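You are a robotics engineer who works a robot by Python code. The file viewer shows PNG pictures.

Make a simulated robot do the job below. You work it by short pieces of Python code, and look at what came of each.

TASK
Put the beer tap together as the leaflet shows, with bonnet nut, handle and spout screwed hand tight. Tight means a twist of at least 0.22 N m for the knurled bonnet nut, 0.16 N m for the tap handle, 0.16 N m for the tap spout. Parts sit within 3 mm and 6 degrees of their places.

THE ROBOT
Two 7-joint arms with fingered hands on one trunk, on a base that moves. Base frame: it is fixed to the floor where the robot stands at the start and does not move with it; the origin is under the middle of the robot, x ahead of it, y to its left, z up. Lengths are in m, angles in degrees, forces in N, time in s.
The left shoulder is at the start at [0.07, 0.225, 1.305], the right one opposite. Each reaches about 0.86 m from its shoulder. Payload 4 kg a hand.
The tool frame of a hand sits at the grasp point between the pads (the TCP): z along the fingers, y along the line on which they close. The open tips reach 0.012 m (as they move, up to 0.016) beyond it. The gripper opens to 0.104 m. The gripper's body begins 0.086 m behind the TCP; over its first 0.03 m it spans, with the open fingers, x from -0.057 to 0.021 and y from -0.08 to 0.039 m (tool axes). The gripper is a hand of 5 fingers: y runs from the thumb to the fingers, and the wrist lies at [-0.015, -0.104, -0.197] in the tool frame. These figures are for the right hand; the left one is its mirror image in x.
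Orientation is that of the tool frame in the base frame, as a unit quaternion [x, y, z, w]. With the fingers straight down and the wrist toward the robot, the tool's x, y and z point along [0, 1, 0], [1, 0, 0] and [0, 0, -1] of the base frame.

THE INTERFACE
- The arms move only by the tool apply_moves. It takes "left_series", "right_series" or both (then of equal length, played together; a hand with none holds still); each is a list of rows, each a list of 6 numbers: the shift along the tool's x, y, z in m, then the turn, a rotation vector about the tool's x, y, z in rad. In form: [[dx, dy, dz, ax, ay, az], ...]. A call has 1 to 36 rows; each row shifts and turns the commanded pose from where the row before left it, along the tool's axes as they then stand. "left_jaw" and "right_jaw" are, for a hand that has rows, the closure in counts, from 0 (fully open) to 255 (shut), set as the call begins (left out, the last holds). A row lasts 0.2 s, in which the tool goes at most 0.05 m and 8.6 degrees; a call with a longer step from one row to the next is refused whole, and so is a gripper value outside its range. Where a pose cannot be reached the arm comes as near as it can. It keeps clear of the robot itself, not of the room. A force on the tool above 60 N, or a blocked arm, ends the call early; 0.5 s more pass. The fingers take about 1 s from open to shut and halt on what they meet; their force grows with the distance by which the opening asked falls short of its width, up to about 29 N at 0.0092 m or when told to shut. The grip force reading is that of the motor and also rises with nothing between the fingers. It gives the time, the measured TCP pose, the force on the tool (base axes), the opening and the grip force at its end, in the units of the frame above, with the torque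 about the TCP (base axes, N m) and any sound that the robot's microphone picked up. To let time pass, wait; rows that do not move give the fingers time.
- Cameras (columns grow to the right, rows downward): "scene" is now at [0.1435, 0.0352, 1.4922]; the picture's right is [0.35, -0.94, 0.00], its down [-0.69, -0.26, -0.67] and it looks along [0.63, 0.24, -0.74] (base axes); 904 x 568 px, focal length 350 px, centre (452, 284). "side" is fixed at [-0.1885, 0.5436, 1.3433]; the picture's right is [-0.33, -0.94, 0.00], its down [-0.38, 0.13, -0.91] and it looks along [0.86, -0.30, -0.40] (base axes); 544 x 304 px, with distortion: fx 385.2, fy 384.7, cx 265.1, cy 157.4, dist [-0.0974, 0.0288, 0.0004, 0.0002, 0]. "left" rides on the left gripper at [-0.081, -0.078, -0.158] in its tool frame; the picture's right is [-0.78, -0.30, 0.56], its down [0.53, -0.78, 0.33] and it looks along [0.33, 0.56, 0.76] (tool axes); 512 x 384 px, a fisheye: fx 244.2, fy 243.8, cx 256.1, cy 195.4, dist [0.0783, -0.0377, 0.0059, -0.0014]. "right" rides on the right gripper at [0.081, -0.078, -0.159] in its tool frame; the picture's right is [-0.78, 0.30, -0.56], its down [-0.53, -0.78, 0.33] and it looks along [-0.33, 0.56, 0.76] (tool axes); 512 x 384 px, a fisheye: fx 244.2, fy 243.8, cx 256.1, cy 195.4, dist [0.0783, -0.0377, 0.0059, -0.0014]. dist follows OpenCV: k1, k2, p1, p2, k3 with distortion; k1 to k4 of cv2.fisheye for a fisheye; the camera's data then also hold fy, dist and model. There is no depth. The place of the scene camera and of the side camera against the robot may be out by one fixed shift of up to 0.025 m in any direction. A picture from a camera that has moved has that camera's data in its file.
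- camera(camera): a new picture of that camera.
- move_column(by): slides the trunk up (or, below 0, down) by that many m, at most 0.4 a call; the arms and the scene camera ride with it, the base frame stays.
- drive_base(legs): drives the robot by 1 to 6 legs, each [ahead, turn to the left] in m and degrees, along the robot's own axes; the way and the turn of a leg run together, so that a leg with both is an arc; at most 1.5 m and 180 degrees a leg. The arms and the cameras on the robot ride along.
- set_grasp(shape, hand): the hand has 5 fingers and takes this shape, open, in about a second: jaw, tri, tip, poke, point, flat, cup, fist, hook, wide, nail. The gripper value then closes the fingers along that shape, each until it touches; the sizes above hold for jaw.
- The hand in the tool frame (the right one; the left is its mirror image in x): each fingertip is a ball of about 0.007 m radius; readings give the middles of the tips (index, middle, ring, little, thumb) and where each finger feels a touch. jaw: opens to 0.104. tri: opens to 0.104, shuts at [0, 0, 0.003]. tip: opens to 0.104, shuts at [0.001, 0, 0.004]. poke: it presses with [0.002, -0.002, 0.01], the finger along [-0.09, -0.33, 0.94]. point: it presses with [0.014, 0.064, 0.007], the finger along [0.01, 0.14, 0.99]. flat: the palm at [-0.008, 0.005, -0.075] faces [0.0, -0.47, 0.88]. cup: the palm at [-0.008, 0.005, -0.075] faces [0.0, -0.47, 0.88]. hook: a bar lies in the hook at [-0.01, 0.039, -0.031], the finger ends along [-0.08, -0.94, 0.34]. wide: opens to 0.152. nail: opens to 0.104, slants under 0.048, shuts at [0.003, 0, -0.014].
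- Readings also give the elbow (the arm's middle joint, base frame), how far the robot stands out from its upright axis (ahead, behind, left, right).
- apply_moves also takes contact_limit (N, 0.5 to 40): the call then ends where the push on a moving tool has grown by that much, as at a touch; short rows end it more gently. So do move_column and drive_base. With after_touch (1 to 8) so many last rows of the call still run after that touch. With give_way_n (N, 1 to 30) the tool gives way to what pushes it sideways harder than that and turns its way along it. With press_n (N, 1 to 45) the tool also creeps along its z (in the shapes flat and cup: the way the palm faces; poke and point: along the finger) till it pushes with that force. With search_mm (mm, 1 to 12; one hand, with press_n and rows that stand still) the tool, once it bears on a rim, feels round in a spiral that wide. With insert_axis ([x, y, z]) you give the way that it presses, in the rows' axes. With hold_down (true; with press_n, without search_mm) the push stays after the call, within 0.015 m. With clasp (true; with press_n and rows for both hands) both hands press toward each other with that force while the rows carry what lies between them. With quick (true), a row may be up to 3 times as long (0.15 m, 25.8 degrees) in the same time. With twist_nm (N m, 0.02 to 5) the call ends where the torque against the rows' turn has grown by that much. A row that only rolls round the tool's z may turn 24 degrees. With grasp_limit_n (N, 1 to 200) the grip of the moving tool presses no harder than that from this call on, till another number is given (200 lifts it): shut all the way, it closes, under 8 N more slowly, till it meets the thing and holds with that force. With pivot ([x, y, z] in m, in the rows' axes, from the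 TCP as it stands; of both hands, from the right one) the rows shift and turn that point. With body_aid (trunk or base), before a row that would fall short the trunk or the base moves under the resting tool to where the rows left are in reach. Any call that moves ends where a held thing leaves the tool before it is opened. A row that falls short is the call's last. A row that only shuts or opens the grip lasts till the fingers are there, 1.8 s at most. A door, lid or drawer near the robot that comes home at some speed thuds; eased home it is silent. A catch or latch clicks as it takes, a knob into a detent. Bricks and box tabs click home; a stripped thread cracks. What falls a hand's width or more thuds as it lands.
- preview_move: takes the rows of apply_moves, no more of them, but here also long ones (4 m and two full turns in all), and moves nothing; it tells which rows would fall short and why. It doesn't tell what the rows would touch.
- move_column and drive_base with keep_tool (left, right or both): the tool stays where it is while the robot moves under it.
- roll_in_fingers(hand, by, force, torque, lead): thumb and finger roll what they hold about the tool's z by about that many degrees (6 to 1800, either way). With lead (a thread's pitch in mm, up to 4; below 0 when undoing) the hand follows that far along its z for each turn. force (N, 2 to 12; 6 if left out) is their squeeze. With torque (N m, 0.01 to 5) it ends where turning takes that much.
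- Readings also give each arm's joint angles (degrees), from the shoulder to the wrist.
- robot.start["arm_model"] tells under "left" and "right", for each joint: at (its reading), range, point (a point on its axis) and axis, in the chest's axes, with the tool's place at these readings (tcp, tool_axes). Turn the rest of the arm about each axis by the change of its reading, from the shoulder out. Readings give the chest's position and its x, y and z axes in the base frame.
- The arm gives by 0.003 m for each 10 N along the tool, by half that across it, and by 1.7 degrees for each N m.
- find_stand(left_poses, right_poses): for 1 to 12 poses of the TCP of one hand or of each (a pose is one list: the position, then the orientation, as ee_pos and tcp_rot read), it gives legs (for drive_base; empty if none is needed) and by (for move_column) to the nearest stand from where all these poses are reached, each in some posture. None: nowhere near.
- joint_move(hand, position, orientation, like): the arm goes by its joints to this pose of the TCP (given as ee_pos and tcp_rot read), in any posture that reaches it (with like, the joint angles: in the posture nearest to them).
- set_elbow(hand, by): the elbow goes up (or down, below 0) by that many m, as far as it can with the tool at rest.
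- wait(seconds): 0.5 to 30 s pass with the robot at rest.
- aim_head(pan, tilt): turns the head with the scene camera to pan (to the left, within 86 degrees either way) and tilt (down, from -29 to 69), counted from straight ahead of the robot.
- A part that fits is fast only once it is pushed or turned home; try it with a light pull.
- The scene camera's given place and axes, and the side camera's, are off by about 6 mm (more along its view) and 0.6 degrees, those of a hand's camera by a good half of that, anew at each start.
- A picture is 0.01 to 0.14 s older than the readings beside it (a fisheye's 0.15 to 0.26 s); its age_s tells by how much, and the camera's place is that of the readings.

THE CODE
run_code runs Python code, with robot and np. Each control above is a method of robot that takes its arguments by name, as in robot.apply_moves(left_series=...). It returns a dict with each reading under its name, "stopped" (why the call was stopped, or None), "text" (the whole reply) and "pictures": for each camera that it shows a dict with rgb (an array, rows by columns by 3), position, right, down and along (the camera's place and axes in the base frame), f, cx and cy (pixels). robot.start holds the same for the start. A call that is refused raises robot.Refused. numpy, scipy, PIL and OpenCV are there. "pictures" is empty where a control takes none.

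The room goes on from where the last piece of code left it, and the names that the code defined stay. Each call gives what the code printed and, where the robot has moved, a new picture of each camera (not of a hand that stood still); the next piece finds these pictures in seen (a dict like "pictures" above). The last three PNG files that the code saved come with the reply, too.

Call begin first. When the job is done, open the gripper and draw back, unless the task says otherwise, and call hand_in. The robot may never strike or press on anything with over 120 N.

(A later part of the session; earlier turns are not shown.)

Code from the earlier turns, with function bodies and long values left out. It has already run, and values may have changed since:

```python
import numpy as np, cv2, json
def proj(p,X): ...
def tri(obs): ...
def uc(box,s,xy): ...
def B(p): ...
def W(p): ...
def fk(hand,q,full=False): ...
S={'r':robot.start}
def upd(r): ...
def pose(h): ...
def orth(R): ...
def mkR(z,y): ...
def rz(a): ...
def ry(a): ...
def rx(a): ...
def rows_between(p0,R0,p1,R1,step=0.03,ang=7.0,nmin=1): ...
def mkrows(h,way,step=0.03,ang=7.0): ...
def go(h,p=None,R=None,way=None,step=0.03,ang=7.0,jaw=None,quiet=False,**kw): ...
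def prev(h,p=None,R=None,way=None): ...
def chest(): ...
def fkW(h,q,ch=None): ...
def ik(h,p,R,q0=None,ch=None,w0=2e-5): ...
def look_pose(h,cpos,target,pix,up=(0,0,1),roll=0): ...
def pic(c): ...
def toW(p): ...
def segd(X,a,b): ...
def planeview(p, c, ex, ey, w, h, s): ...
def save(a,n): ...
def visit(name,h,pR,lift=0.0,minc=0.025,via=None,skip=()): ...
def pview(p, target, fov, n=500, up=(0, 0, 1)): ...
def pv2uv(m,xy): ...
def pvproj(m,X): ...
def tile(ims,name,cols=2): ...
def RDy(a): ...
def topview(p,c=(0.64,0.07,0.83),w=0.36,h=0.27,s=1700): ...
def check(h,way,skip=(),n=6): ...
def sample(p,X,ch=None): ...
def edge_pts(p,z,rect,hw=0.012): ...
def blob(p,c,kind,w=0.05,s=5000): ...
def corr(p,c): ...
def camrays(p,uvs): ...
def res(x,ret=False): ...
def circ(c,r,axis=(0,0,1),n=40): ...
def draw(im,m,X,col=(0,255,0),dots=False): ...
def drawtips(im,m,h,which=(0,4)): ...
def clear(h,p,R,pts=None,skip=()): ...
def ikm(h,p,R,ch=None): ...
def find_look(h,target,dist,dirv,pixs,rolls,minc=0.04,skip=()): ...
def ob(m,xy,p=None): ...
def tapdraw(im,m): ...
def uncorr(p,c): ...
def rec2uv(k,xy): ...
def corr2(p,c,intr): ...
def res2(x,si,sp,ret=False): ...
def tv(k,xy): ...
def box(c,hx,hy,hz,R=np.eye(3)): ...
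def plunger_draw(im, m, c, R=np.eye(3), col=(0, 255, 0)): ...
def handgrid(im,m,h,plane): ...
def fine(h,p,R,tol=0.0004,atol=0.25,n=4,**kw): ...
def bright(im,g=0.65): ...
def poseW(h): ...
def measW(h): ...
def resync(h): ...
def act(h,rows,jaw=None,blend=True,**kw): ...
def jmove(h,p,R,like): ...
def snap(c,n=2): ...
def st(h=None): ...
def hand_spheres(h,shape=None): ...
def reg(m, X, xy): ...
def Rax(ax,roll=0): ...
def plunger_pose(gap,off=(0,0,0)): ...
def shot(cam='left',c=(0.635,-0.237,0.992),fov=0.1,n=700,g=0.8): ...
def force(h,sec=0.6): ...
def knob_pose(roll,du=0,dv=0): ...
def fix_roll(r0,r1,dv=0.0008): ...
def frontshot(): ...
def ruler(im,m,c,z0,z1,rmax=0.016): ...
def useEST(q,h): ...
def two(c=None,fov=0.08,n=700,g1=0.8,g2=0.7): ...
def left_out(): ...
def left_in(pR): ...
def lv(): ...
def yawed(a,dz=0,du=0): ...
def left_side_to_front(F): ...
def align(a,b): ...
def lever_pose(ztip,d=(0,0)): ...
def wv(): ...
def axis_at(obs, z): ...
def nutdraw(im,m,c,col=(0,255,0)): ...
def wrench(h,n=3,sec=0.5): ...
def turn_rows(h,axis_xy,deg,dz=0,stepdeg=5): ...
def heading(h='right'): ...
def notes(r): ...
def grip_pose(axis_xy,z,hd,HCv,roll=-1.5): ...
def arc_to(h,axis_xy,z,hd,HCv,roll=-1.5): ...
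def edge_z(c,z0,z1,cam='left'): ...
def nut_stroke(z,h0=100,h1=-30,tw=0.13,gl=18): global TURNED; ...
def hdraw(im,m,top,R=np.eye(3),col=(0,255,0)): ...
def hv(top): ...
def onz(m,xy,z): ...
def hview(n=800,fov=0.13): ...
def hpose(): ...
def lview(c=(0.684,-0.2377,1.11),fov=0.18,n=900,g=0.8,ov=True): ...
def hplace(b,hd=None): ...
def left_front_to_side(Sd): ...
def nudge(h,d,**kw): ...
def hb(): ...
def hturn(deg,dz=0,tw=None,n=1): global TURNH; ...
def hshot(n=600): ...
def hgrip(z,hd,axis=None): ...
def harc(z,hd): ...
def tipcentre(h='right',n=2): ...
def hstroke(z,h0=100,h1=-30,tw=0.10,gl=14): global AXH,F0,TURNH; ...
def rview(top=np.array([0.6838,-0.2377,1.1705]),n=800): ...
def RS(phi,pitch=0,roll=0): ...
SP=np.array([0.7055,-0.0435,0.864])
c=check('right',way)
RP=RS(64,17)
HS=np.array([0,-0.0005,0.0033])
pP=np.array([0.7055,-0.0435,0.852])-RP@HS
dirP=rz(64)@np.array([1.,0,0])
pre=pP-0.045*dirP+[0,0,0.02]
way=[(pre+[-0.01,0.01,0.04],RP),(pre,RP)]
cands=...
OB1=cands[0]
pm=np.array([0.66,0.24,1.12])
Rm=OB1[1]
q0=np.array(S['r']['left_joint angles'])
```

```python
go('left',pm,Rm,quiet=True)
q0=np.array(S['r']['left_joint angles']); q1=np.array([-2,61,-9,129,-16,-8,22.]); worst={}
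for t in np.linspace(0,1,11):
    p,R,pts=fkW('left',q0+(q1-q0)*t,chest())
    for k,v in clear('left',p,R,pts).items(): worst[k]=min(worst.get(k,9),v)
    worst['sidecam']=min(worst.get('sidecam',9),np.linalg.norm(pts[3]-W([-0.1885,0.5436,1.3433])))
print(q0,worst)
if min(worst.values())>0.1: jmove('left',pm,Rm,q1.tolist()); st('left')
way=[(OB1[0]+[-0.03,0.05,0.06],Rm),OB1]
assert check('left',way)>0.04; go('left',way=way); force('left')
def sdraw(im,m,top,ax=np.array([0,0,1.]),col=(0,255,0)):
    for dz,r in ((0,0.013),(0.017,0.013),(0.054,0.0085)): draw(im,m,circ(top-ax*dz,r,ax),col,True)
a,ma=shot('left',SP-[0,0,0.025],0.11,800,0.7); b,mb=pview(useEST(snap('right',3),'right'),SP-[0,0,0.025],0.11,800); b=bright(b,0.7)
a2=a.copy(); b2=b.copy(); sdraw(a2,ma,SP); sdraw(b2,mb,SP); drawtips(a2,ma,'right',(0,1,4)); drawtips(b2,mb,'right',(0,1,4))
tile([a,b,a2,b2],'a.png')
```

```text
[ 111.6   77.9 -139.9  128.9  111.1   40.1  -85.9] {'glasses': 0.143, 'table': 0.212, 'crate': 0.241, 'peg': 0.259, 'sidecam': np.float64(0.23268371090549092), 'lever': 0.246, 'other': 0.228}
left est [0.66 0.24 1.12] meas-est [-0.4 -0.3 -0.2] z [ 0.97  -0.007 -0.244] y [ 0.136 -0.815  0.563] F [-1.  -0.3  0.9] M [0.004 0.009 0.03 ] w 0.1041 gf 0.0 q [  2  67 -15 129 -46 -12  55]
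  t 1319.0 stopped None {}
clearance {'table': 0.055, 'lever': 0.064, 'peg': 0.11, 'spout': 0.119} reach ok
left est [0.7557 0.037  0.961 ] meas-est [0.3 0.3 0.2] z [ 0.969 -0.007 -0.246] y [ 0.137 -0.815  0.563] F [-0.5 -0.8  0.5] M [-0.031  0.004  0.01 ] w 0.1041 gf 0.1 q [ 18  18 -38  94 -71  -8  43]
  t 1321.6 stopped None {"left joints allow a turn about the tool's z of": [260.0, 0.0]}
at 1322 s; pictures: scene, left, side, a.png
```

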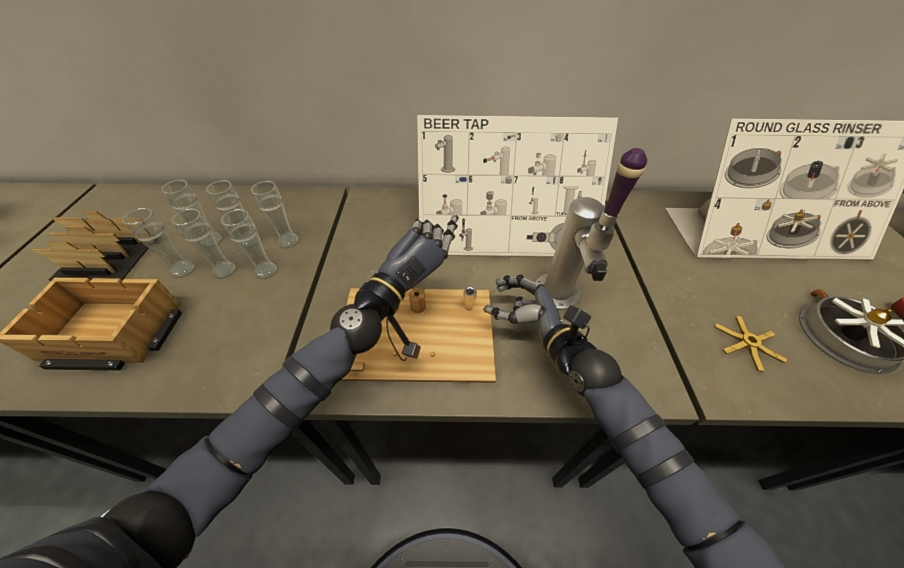

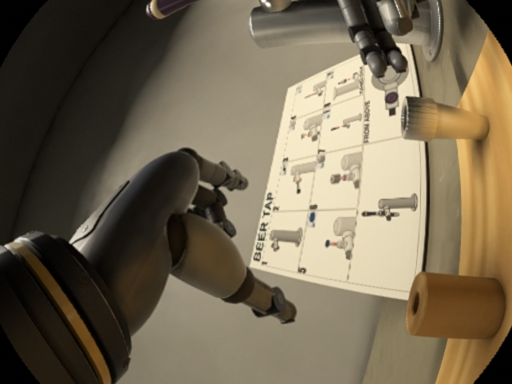

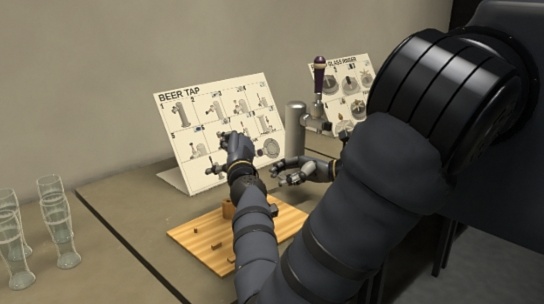

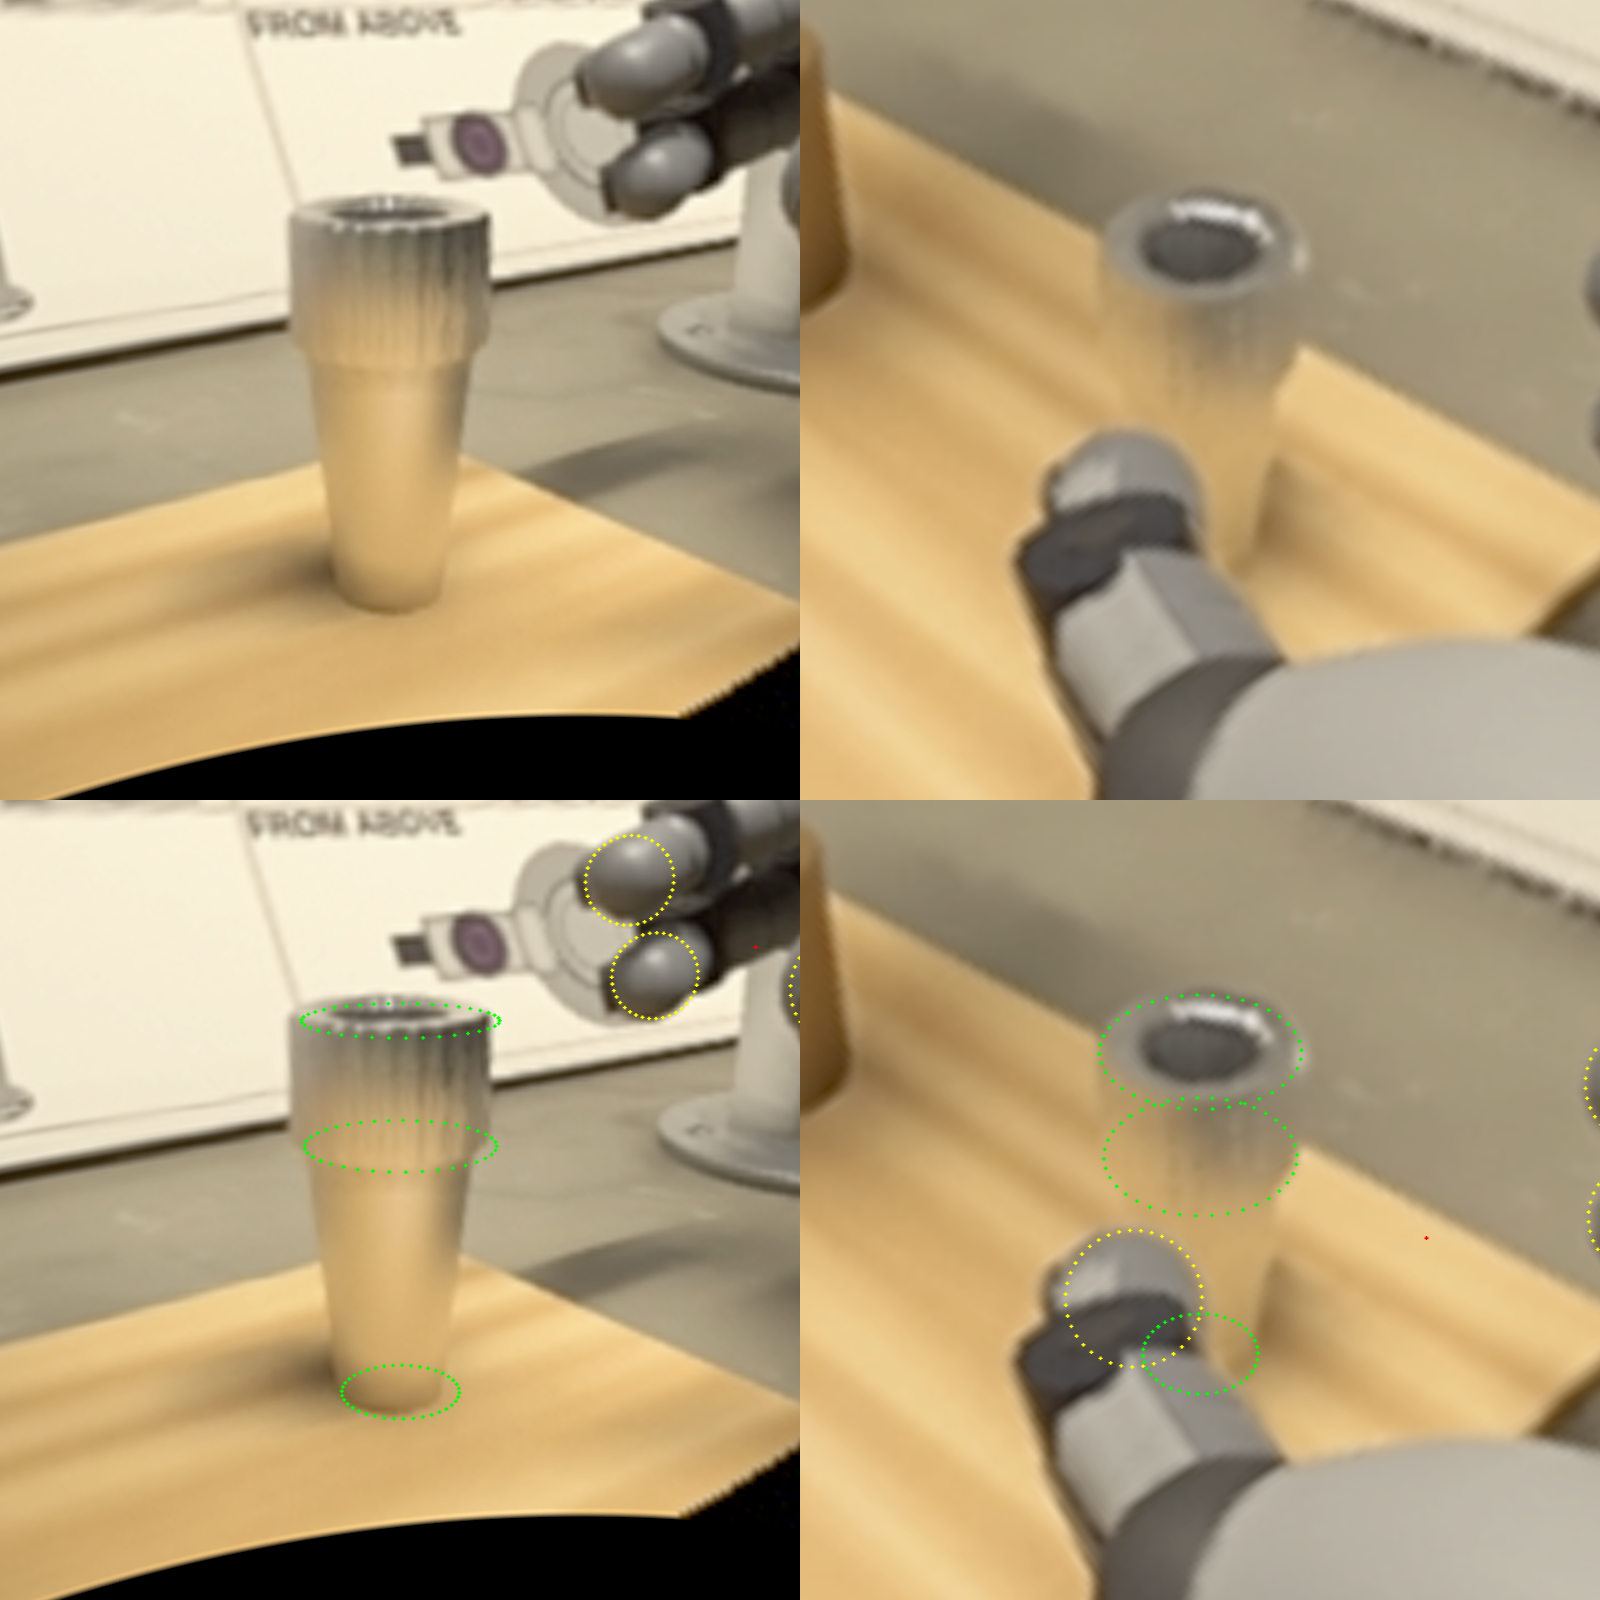

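```python
SP2=np.array([0.7066,-0.0424,0.8646]); pP=np.r_[SP2[:2],0.8522]-RP@HS
r=go('right',pP-0.04*dirP+[0,0,0.002],RP,step=0.006,contact_limit=3,quiet=True,blend=False); print(r['stopped'])
if not r['stopped']:
    r=go('right',pP,RP,step=0.006,contact_limit=3,blend=False)
F0=force('right'); print(F0)
def sviews(top,fov=0.11,n=800,ax=np.array([0,0,1.]),raw=True):
    a,ma=shot('left',top-[0,0,0.02],fov,n,0.7); b,mb=pview(useEST(snap('right',3),'right'),top-[0,0,0.02],fov,n); b=bright(b,0.7)
    a2=a.copy(); b2=b.copy(); sdraw(a2,ma,top,ax); sdraw(b2,mb,top,ax); drawtips(a2,ma,'right',(0,1,4)); drawtips(b2,mb,'right',(0,1,4))
    tile([a,b,a2,b2] if raw else [a2,b2],'a.png'); return ma,mb
ma,mb=sviews(SP2)
```

```text
None
right est [ 0.7057 -0.0455  0.8532] meas-est [-2.5  1.8 -0.3] z [ 0.419  0.86  -0.292] y [ 0.899 -0.438  0.   ] F [-0.5  0.   0.2] M [0.027 0.01  0.04 ] w 0.0479 gf 0.0 q [  6  13 -25  89  24 -13  69]
  t 1325.5 stopped None {"right joints allow a turn about the tool's z of": [60.0, -310.0]}
[-0.2435  0.0694  0.28  ]
at 1326 s; pictures: scene, right, side, a.png
```

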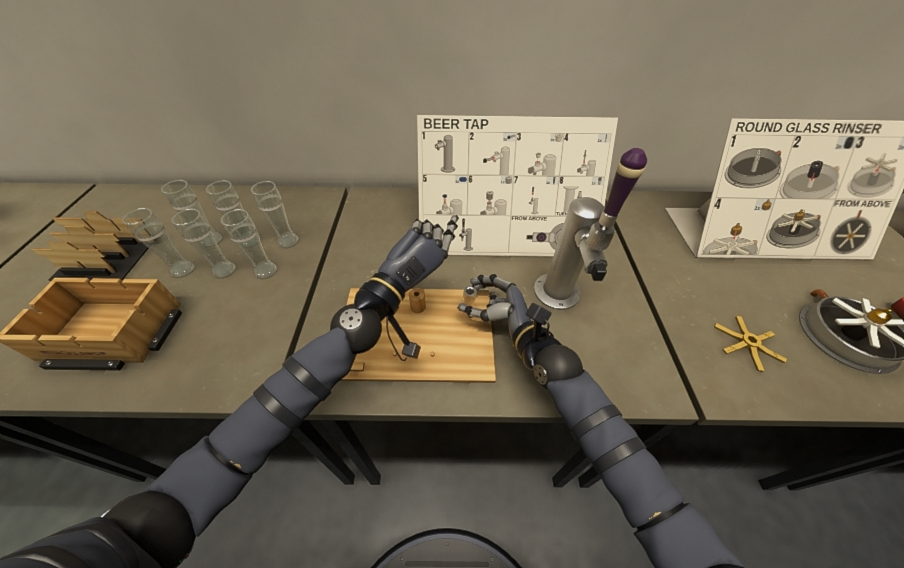

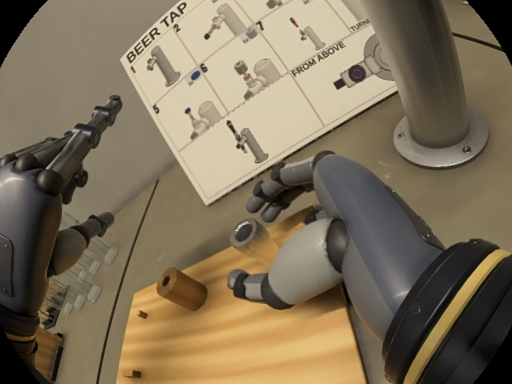

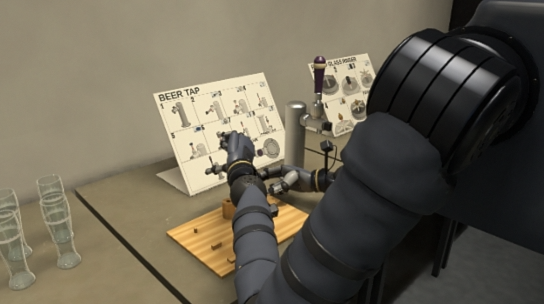

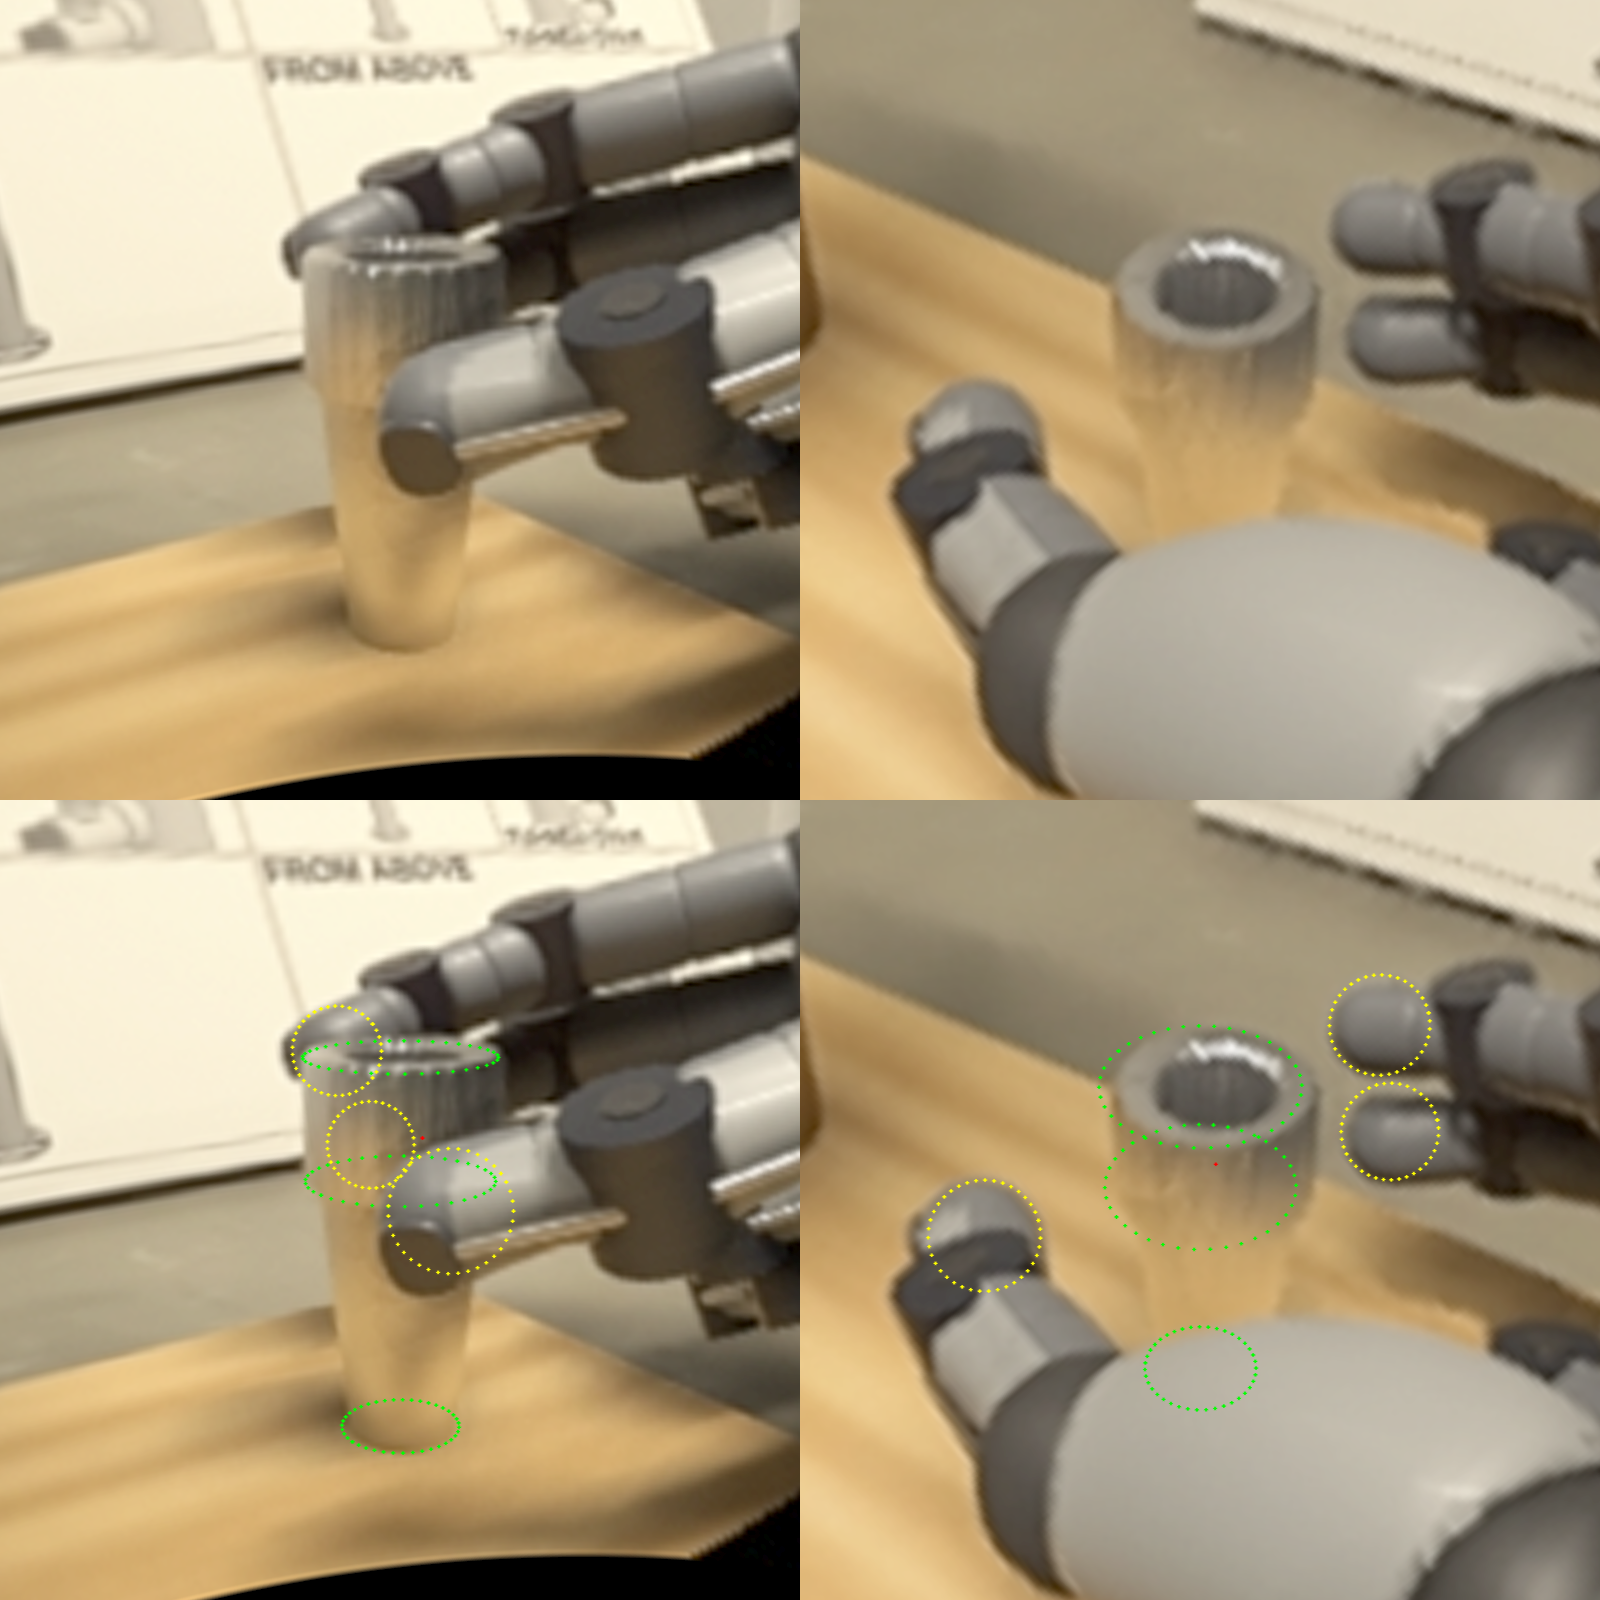

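```python
nudge('right',[0.0013,-0.0019,0]); SP2=SP2+[0.0013,-0.0019,0]
act('right',[[0]*6],jaw=172,blend=False); F0=force('right'); print(F0,S['r']['right_grip_width'],S['r']['right_fingertips'],S['r'].get('right_touch'))
ma,mb=sviews(SP2,fov=0.09)
```

```text
[ 0.2749 -0.073  -0.06  ] 0.033 [[0.0093, 0.0222, 0.0034], [-0.0078, 0.0242, 0.0046], [-0.0249, -0.0072, -0.055], [-0.0359, -0.0072, -0.0624], [-0.0005, -0.0248, 0.003]] None
at 1328 s; pictures: scene, right, side, a.png
```

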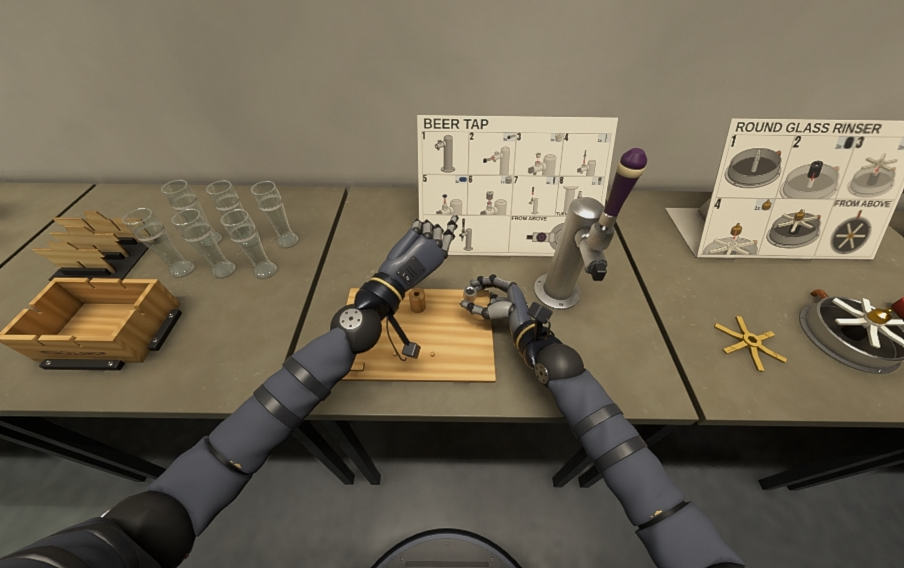

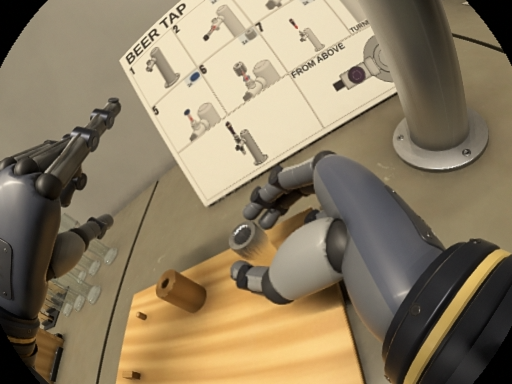

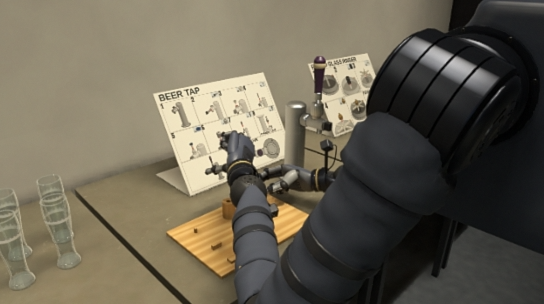

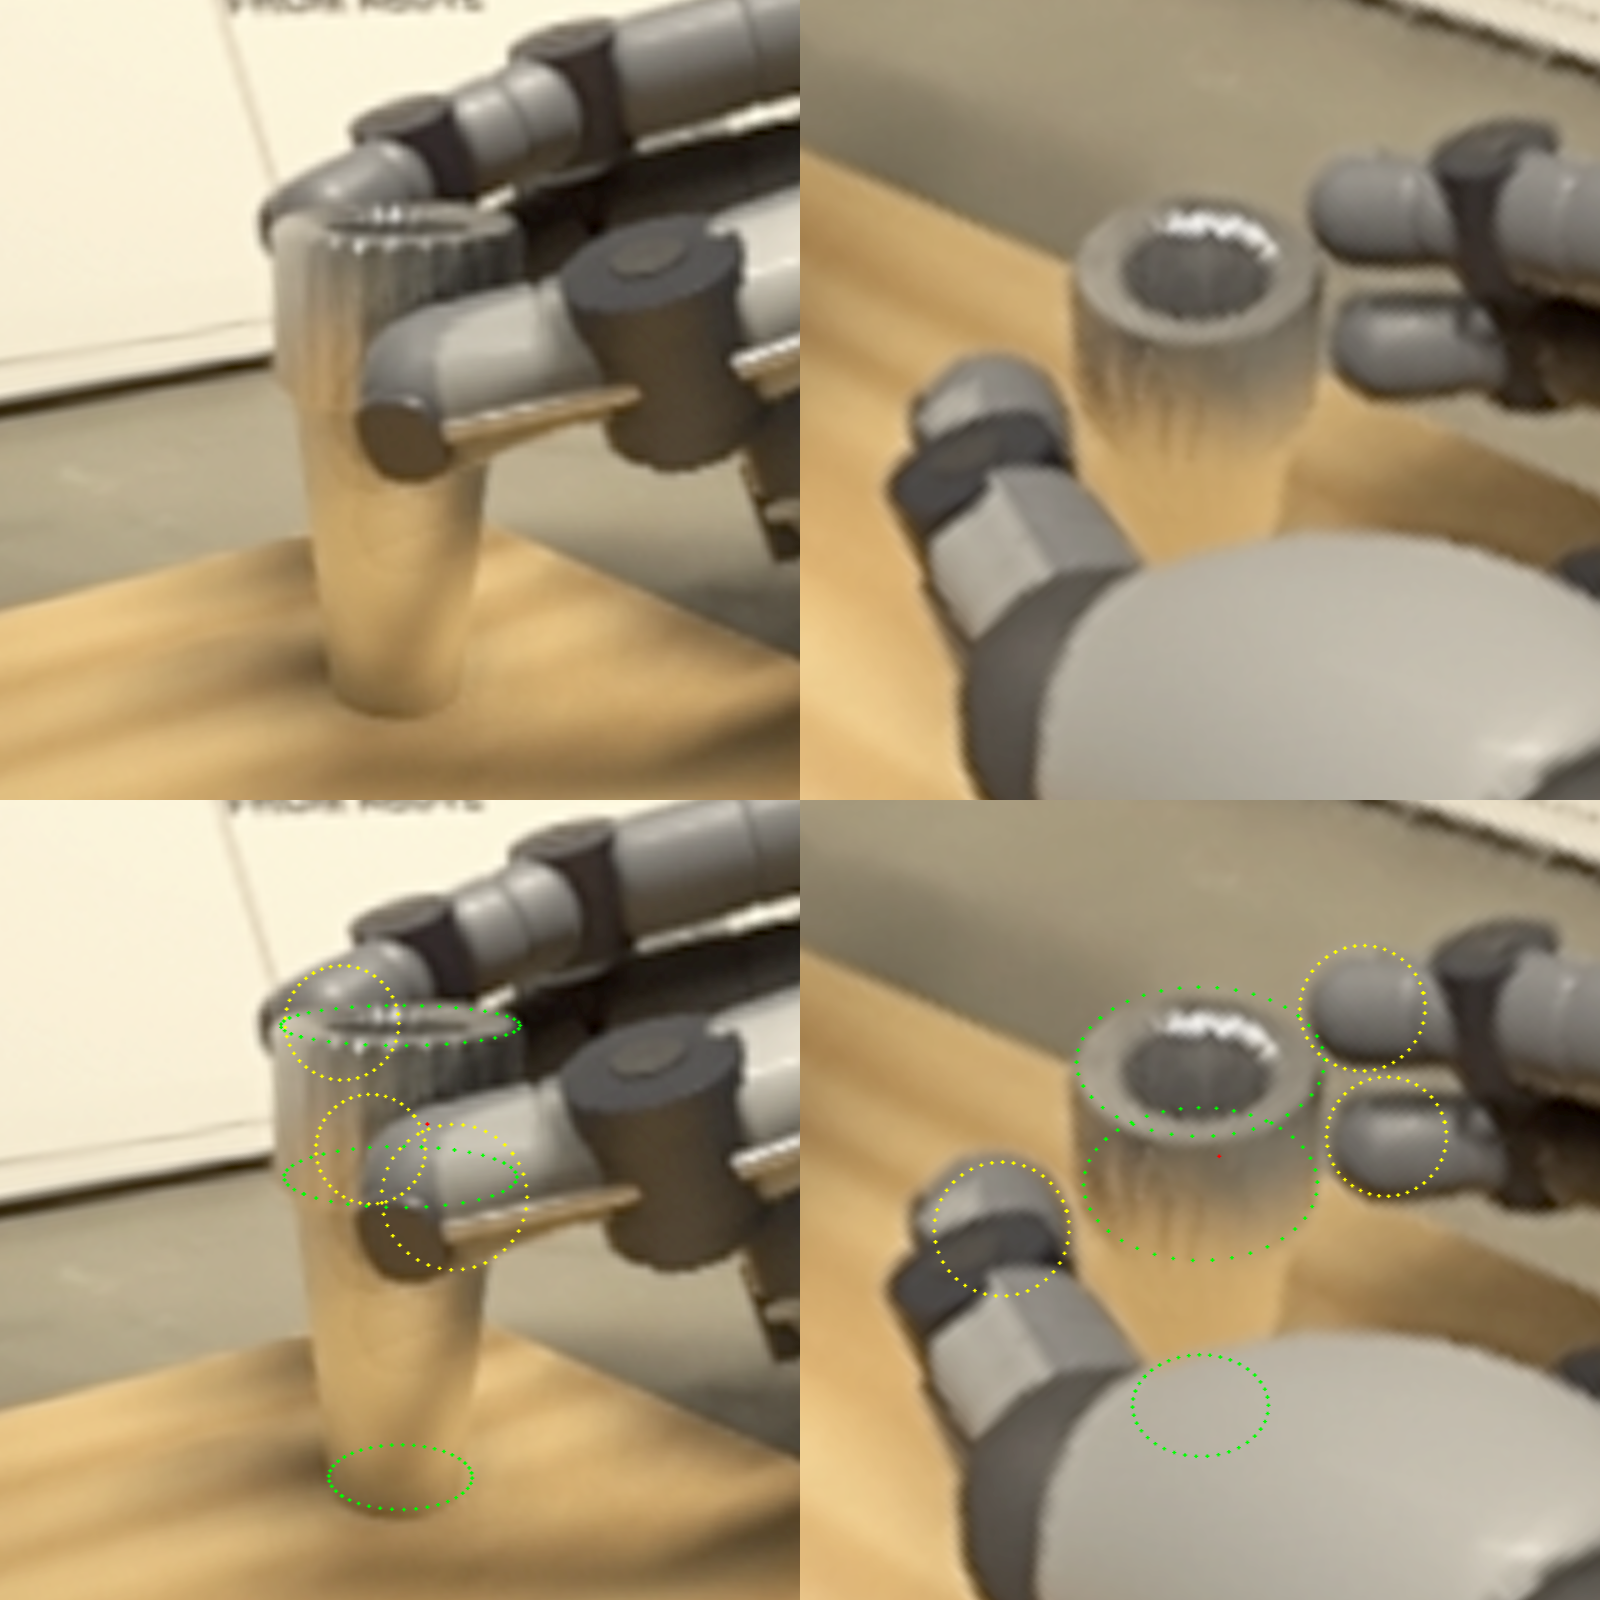

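```python
nudge('right',[0,0,-0.0007]); SP2=SP2-[0,0,0.0007]; F0=force('right')
act('right',[[0]*6],jaw=255,grasp_limit_n=5,blend=False); print(force('right')-F0,S['r']['right_grip_width'],S['r']['right_grip_force'],S['r'].get('right_touch'))
act('right',[[0]*6]*2,jaw=255,grasp_limit_n=11,blend=False); print(force('right')-F0,S['r']['right_grip_width'],S['r']['right_grip_force'],S['r'].get('right_touch'),S['r']['right_fingertips'])
ma,mb=sviews(SP2,fov=0.09)
```

```text
[-0.3378  0.2458 -0.05  ] 0.0217 5.0 [[0.0079, 0.0129, 0.002], [-0.0051, 0.0127, 0.0032], None, None, [-0.0005, -0.0135, 0.0015]]
[-0.3203  0.4252 -0.39  ] 0.0201 11.2 [[0.0096, 0.0126, 0.0018], [-0.0071, 0.0118, 0.0036], None, None, [0.0004, -0.0132, 0.0018]] [[0.0093, 0.0174, 0.0042], [-0.009, 0.0159, 0.0047], [-0.0254, -0.0043, -0.0653], [-0.0371, -0.0061, -0.0695], [0.0002, -0.0182, 0.0028]]
at 1333 s; pictures: scene, right, side, a.png
```

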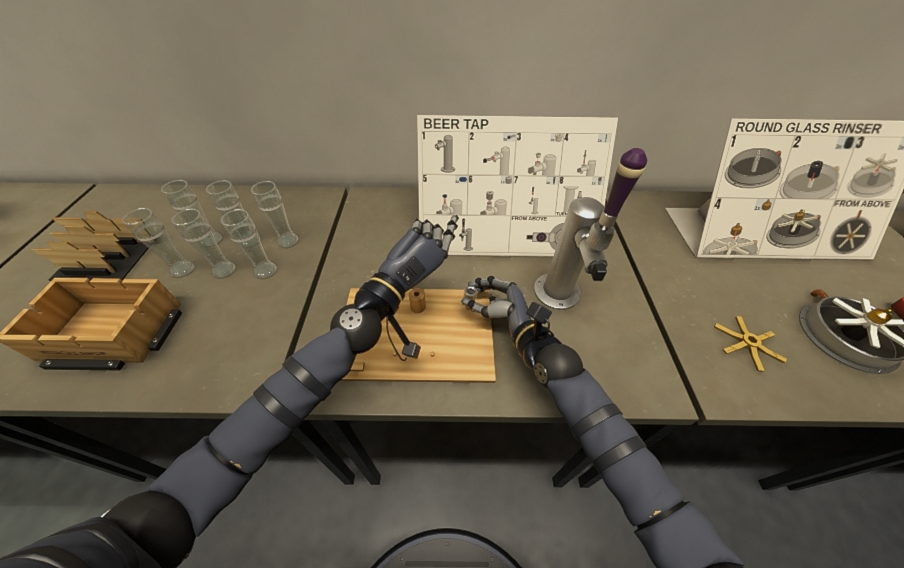

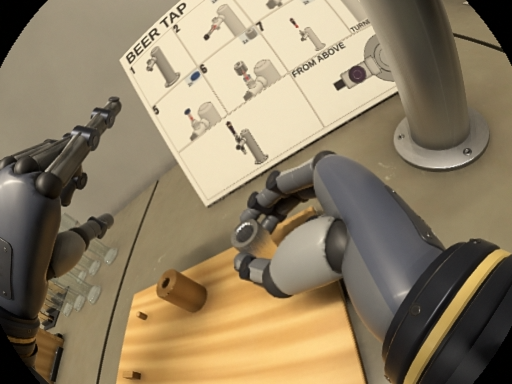

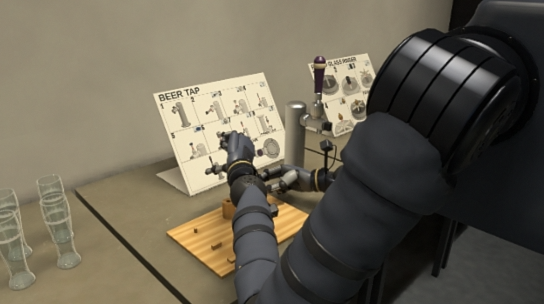

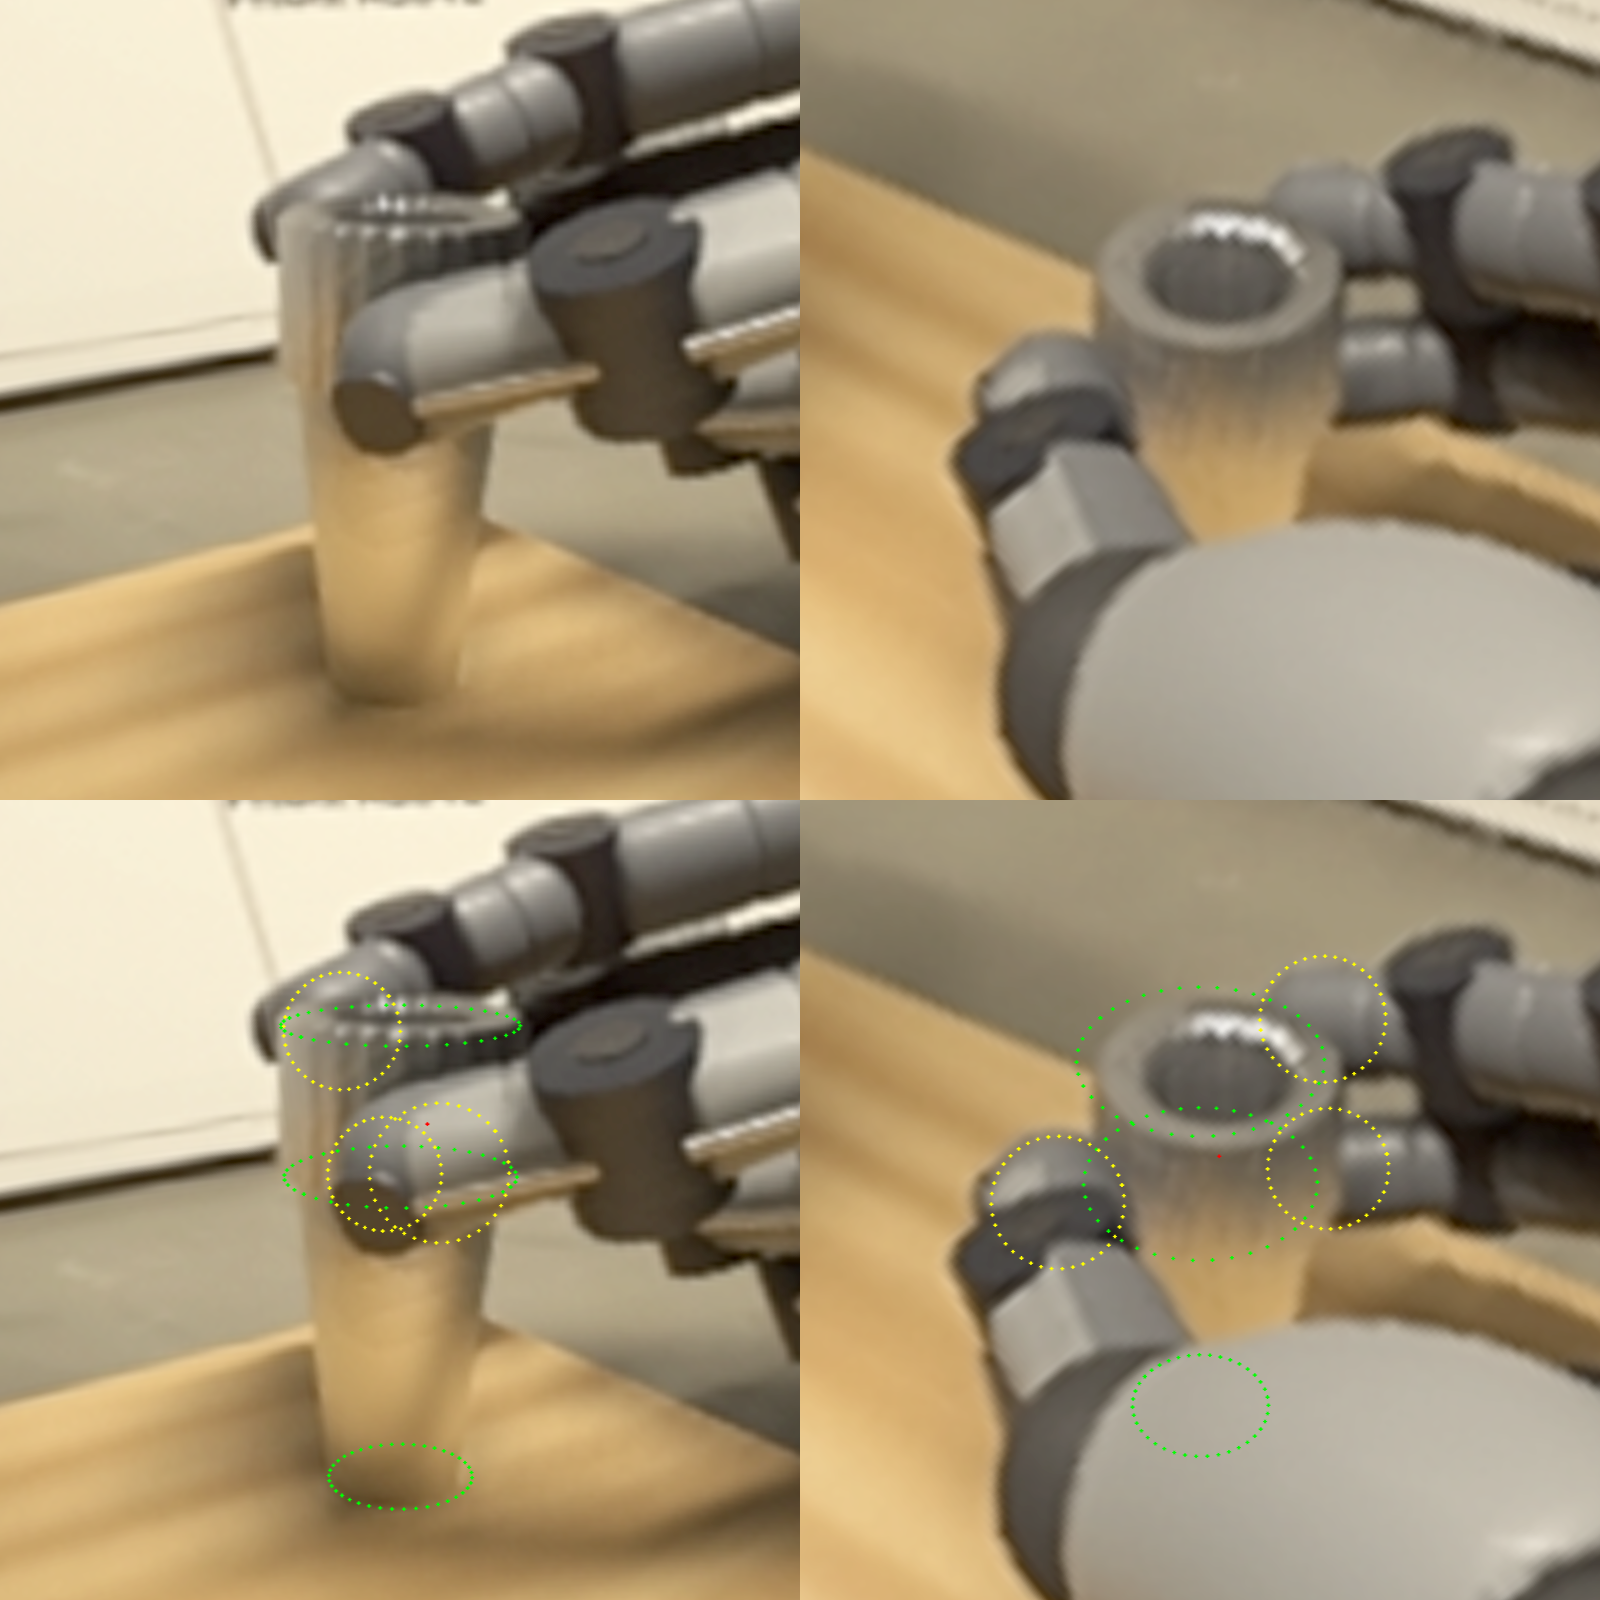

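```python
pG,RG=poseW('right'); STOPT=RG.T@(SP2+[0.0012,-0.0017,-0.0005]-pG); SAX=RG.T@np.array([0,0,1.0]); print(STOPT,SAX)
r=go('right',pG+[0,0,0.012],None,step=0.003,contact_limit=5,blend=False,quiet=True); print(r['stopped'],force('right')-F0)
if not r['stopped']:
    r=go('right',pG+[0,0,0.04],None,step=0.007,contact_limit=5,blend=False); print(force('right')-F0)
def spose():
    p,R=poseW('right'); return p+R@STOPT,R@SAX
t,ax=spose(); ma,mb=sviews(t,fov=0.13,ax=ax)
```

```text
[ 0.0111  0.0013 -0.0011] [ 0.9563  0.     -0.2924]
None [-0.2369  0.1546 -1.03  ]
right est [ 0.707  -0.0474  0.8925] meas-est [-3.7  2.2  2.4] z [ 0.419  0.86  -0.292] y [ 0.899 -0.438  0.   ] F [-0.2 -0.  -0.4] M [-0.005  0.013  0.   ] w 0.0205 gf 10.7 q [  6  12 -22  97  23 -21  70]
  t 1336.3 stopped None {'right_touch': [[0.0077, 0.0121, 0.0019], [-0.0079, 0.0122, 0.0042], None, None, [-0.0006, -0.0123, 0.0025]], "right joints allow a turn about the tool's z of": [60.0, -320.0]}
[-0.0539  0.4996 -0.84  ]
at 1337 s; pictures: scene, right, side, a.png
```

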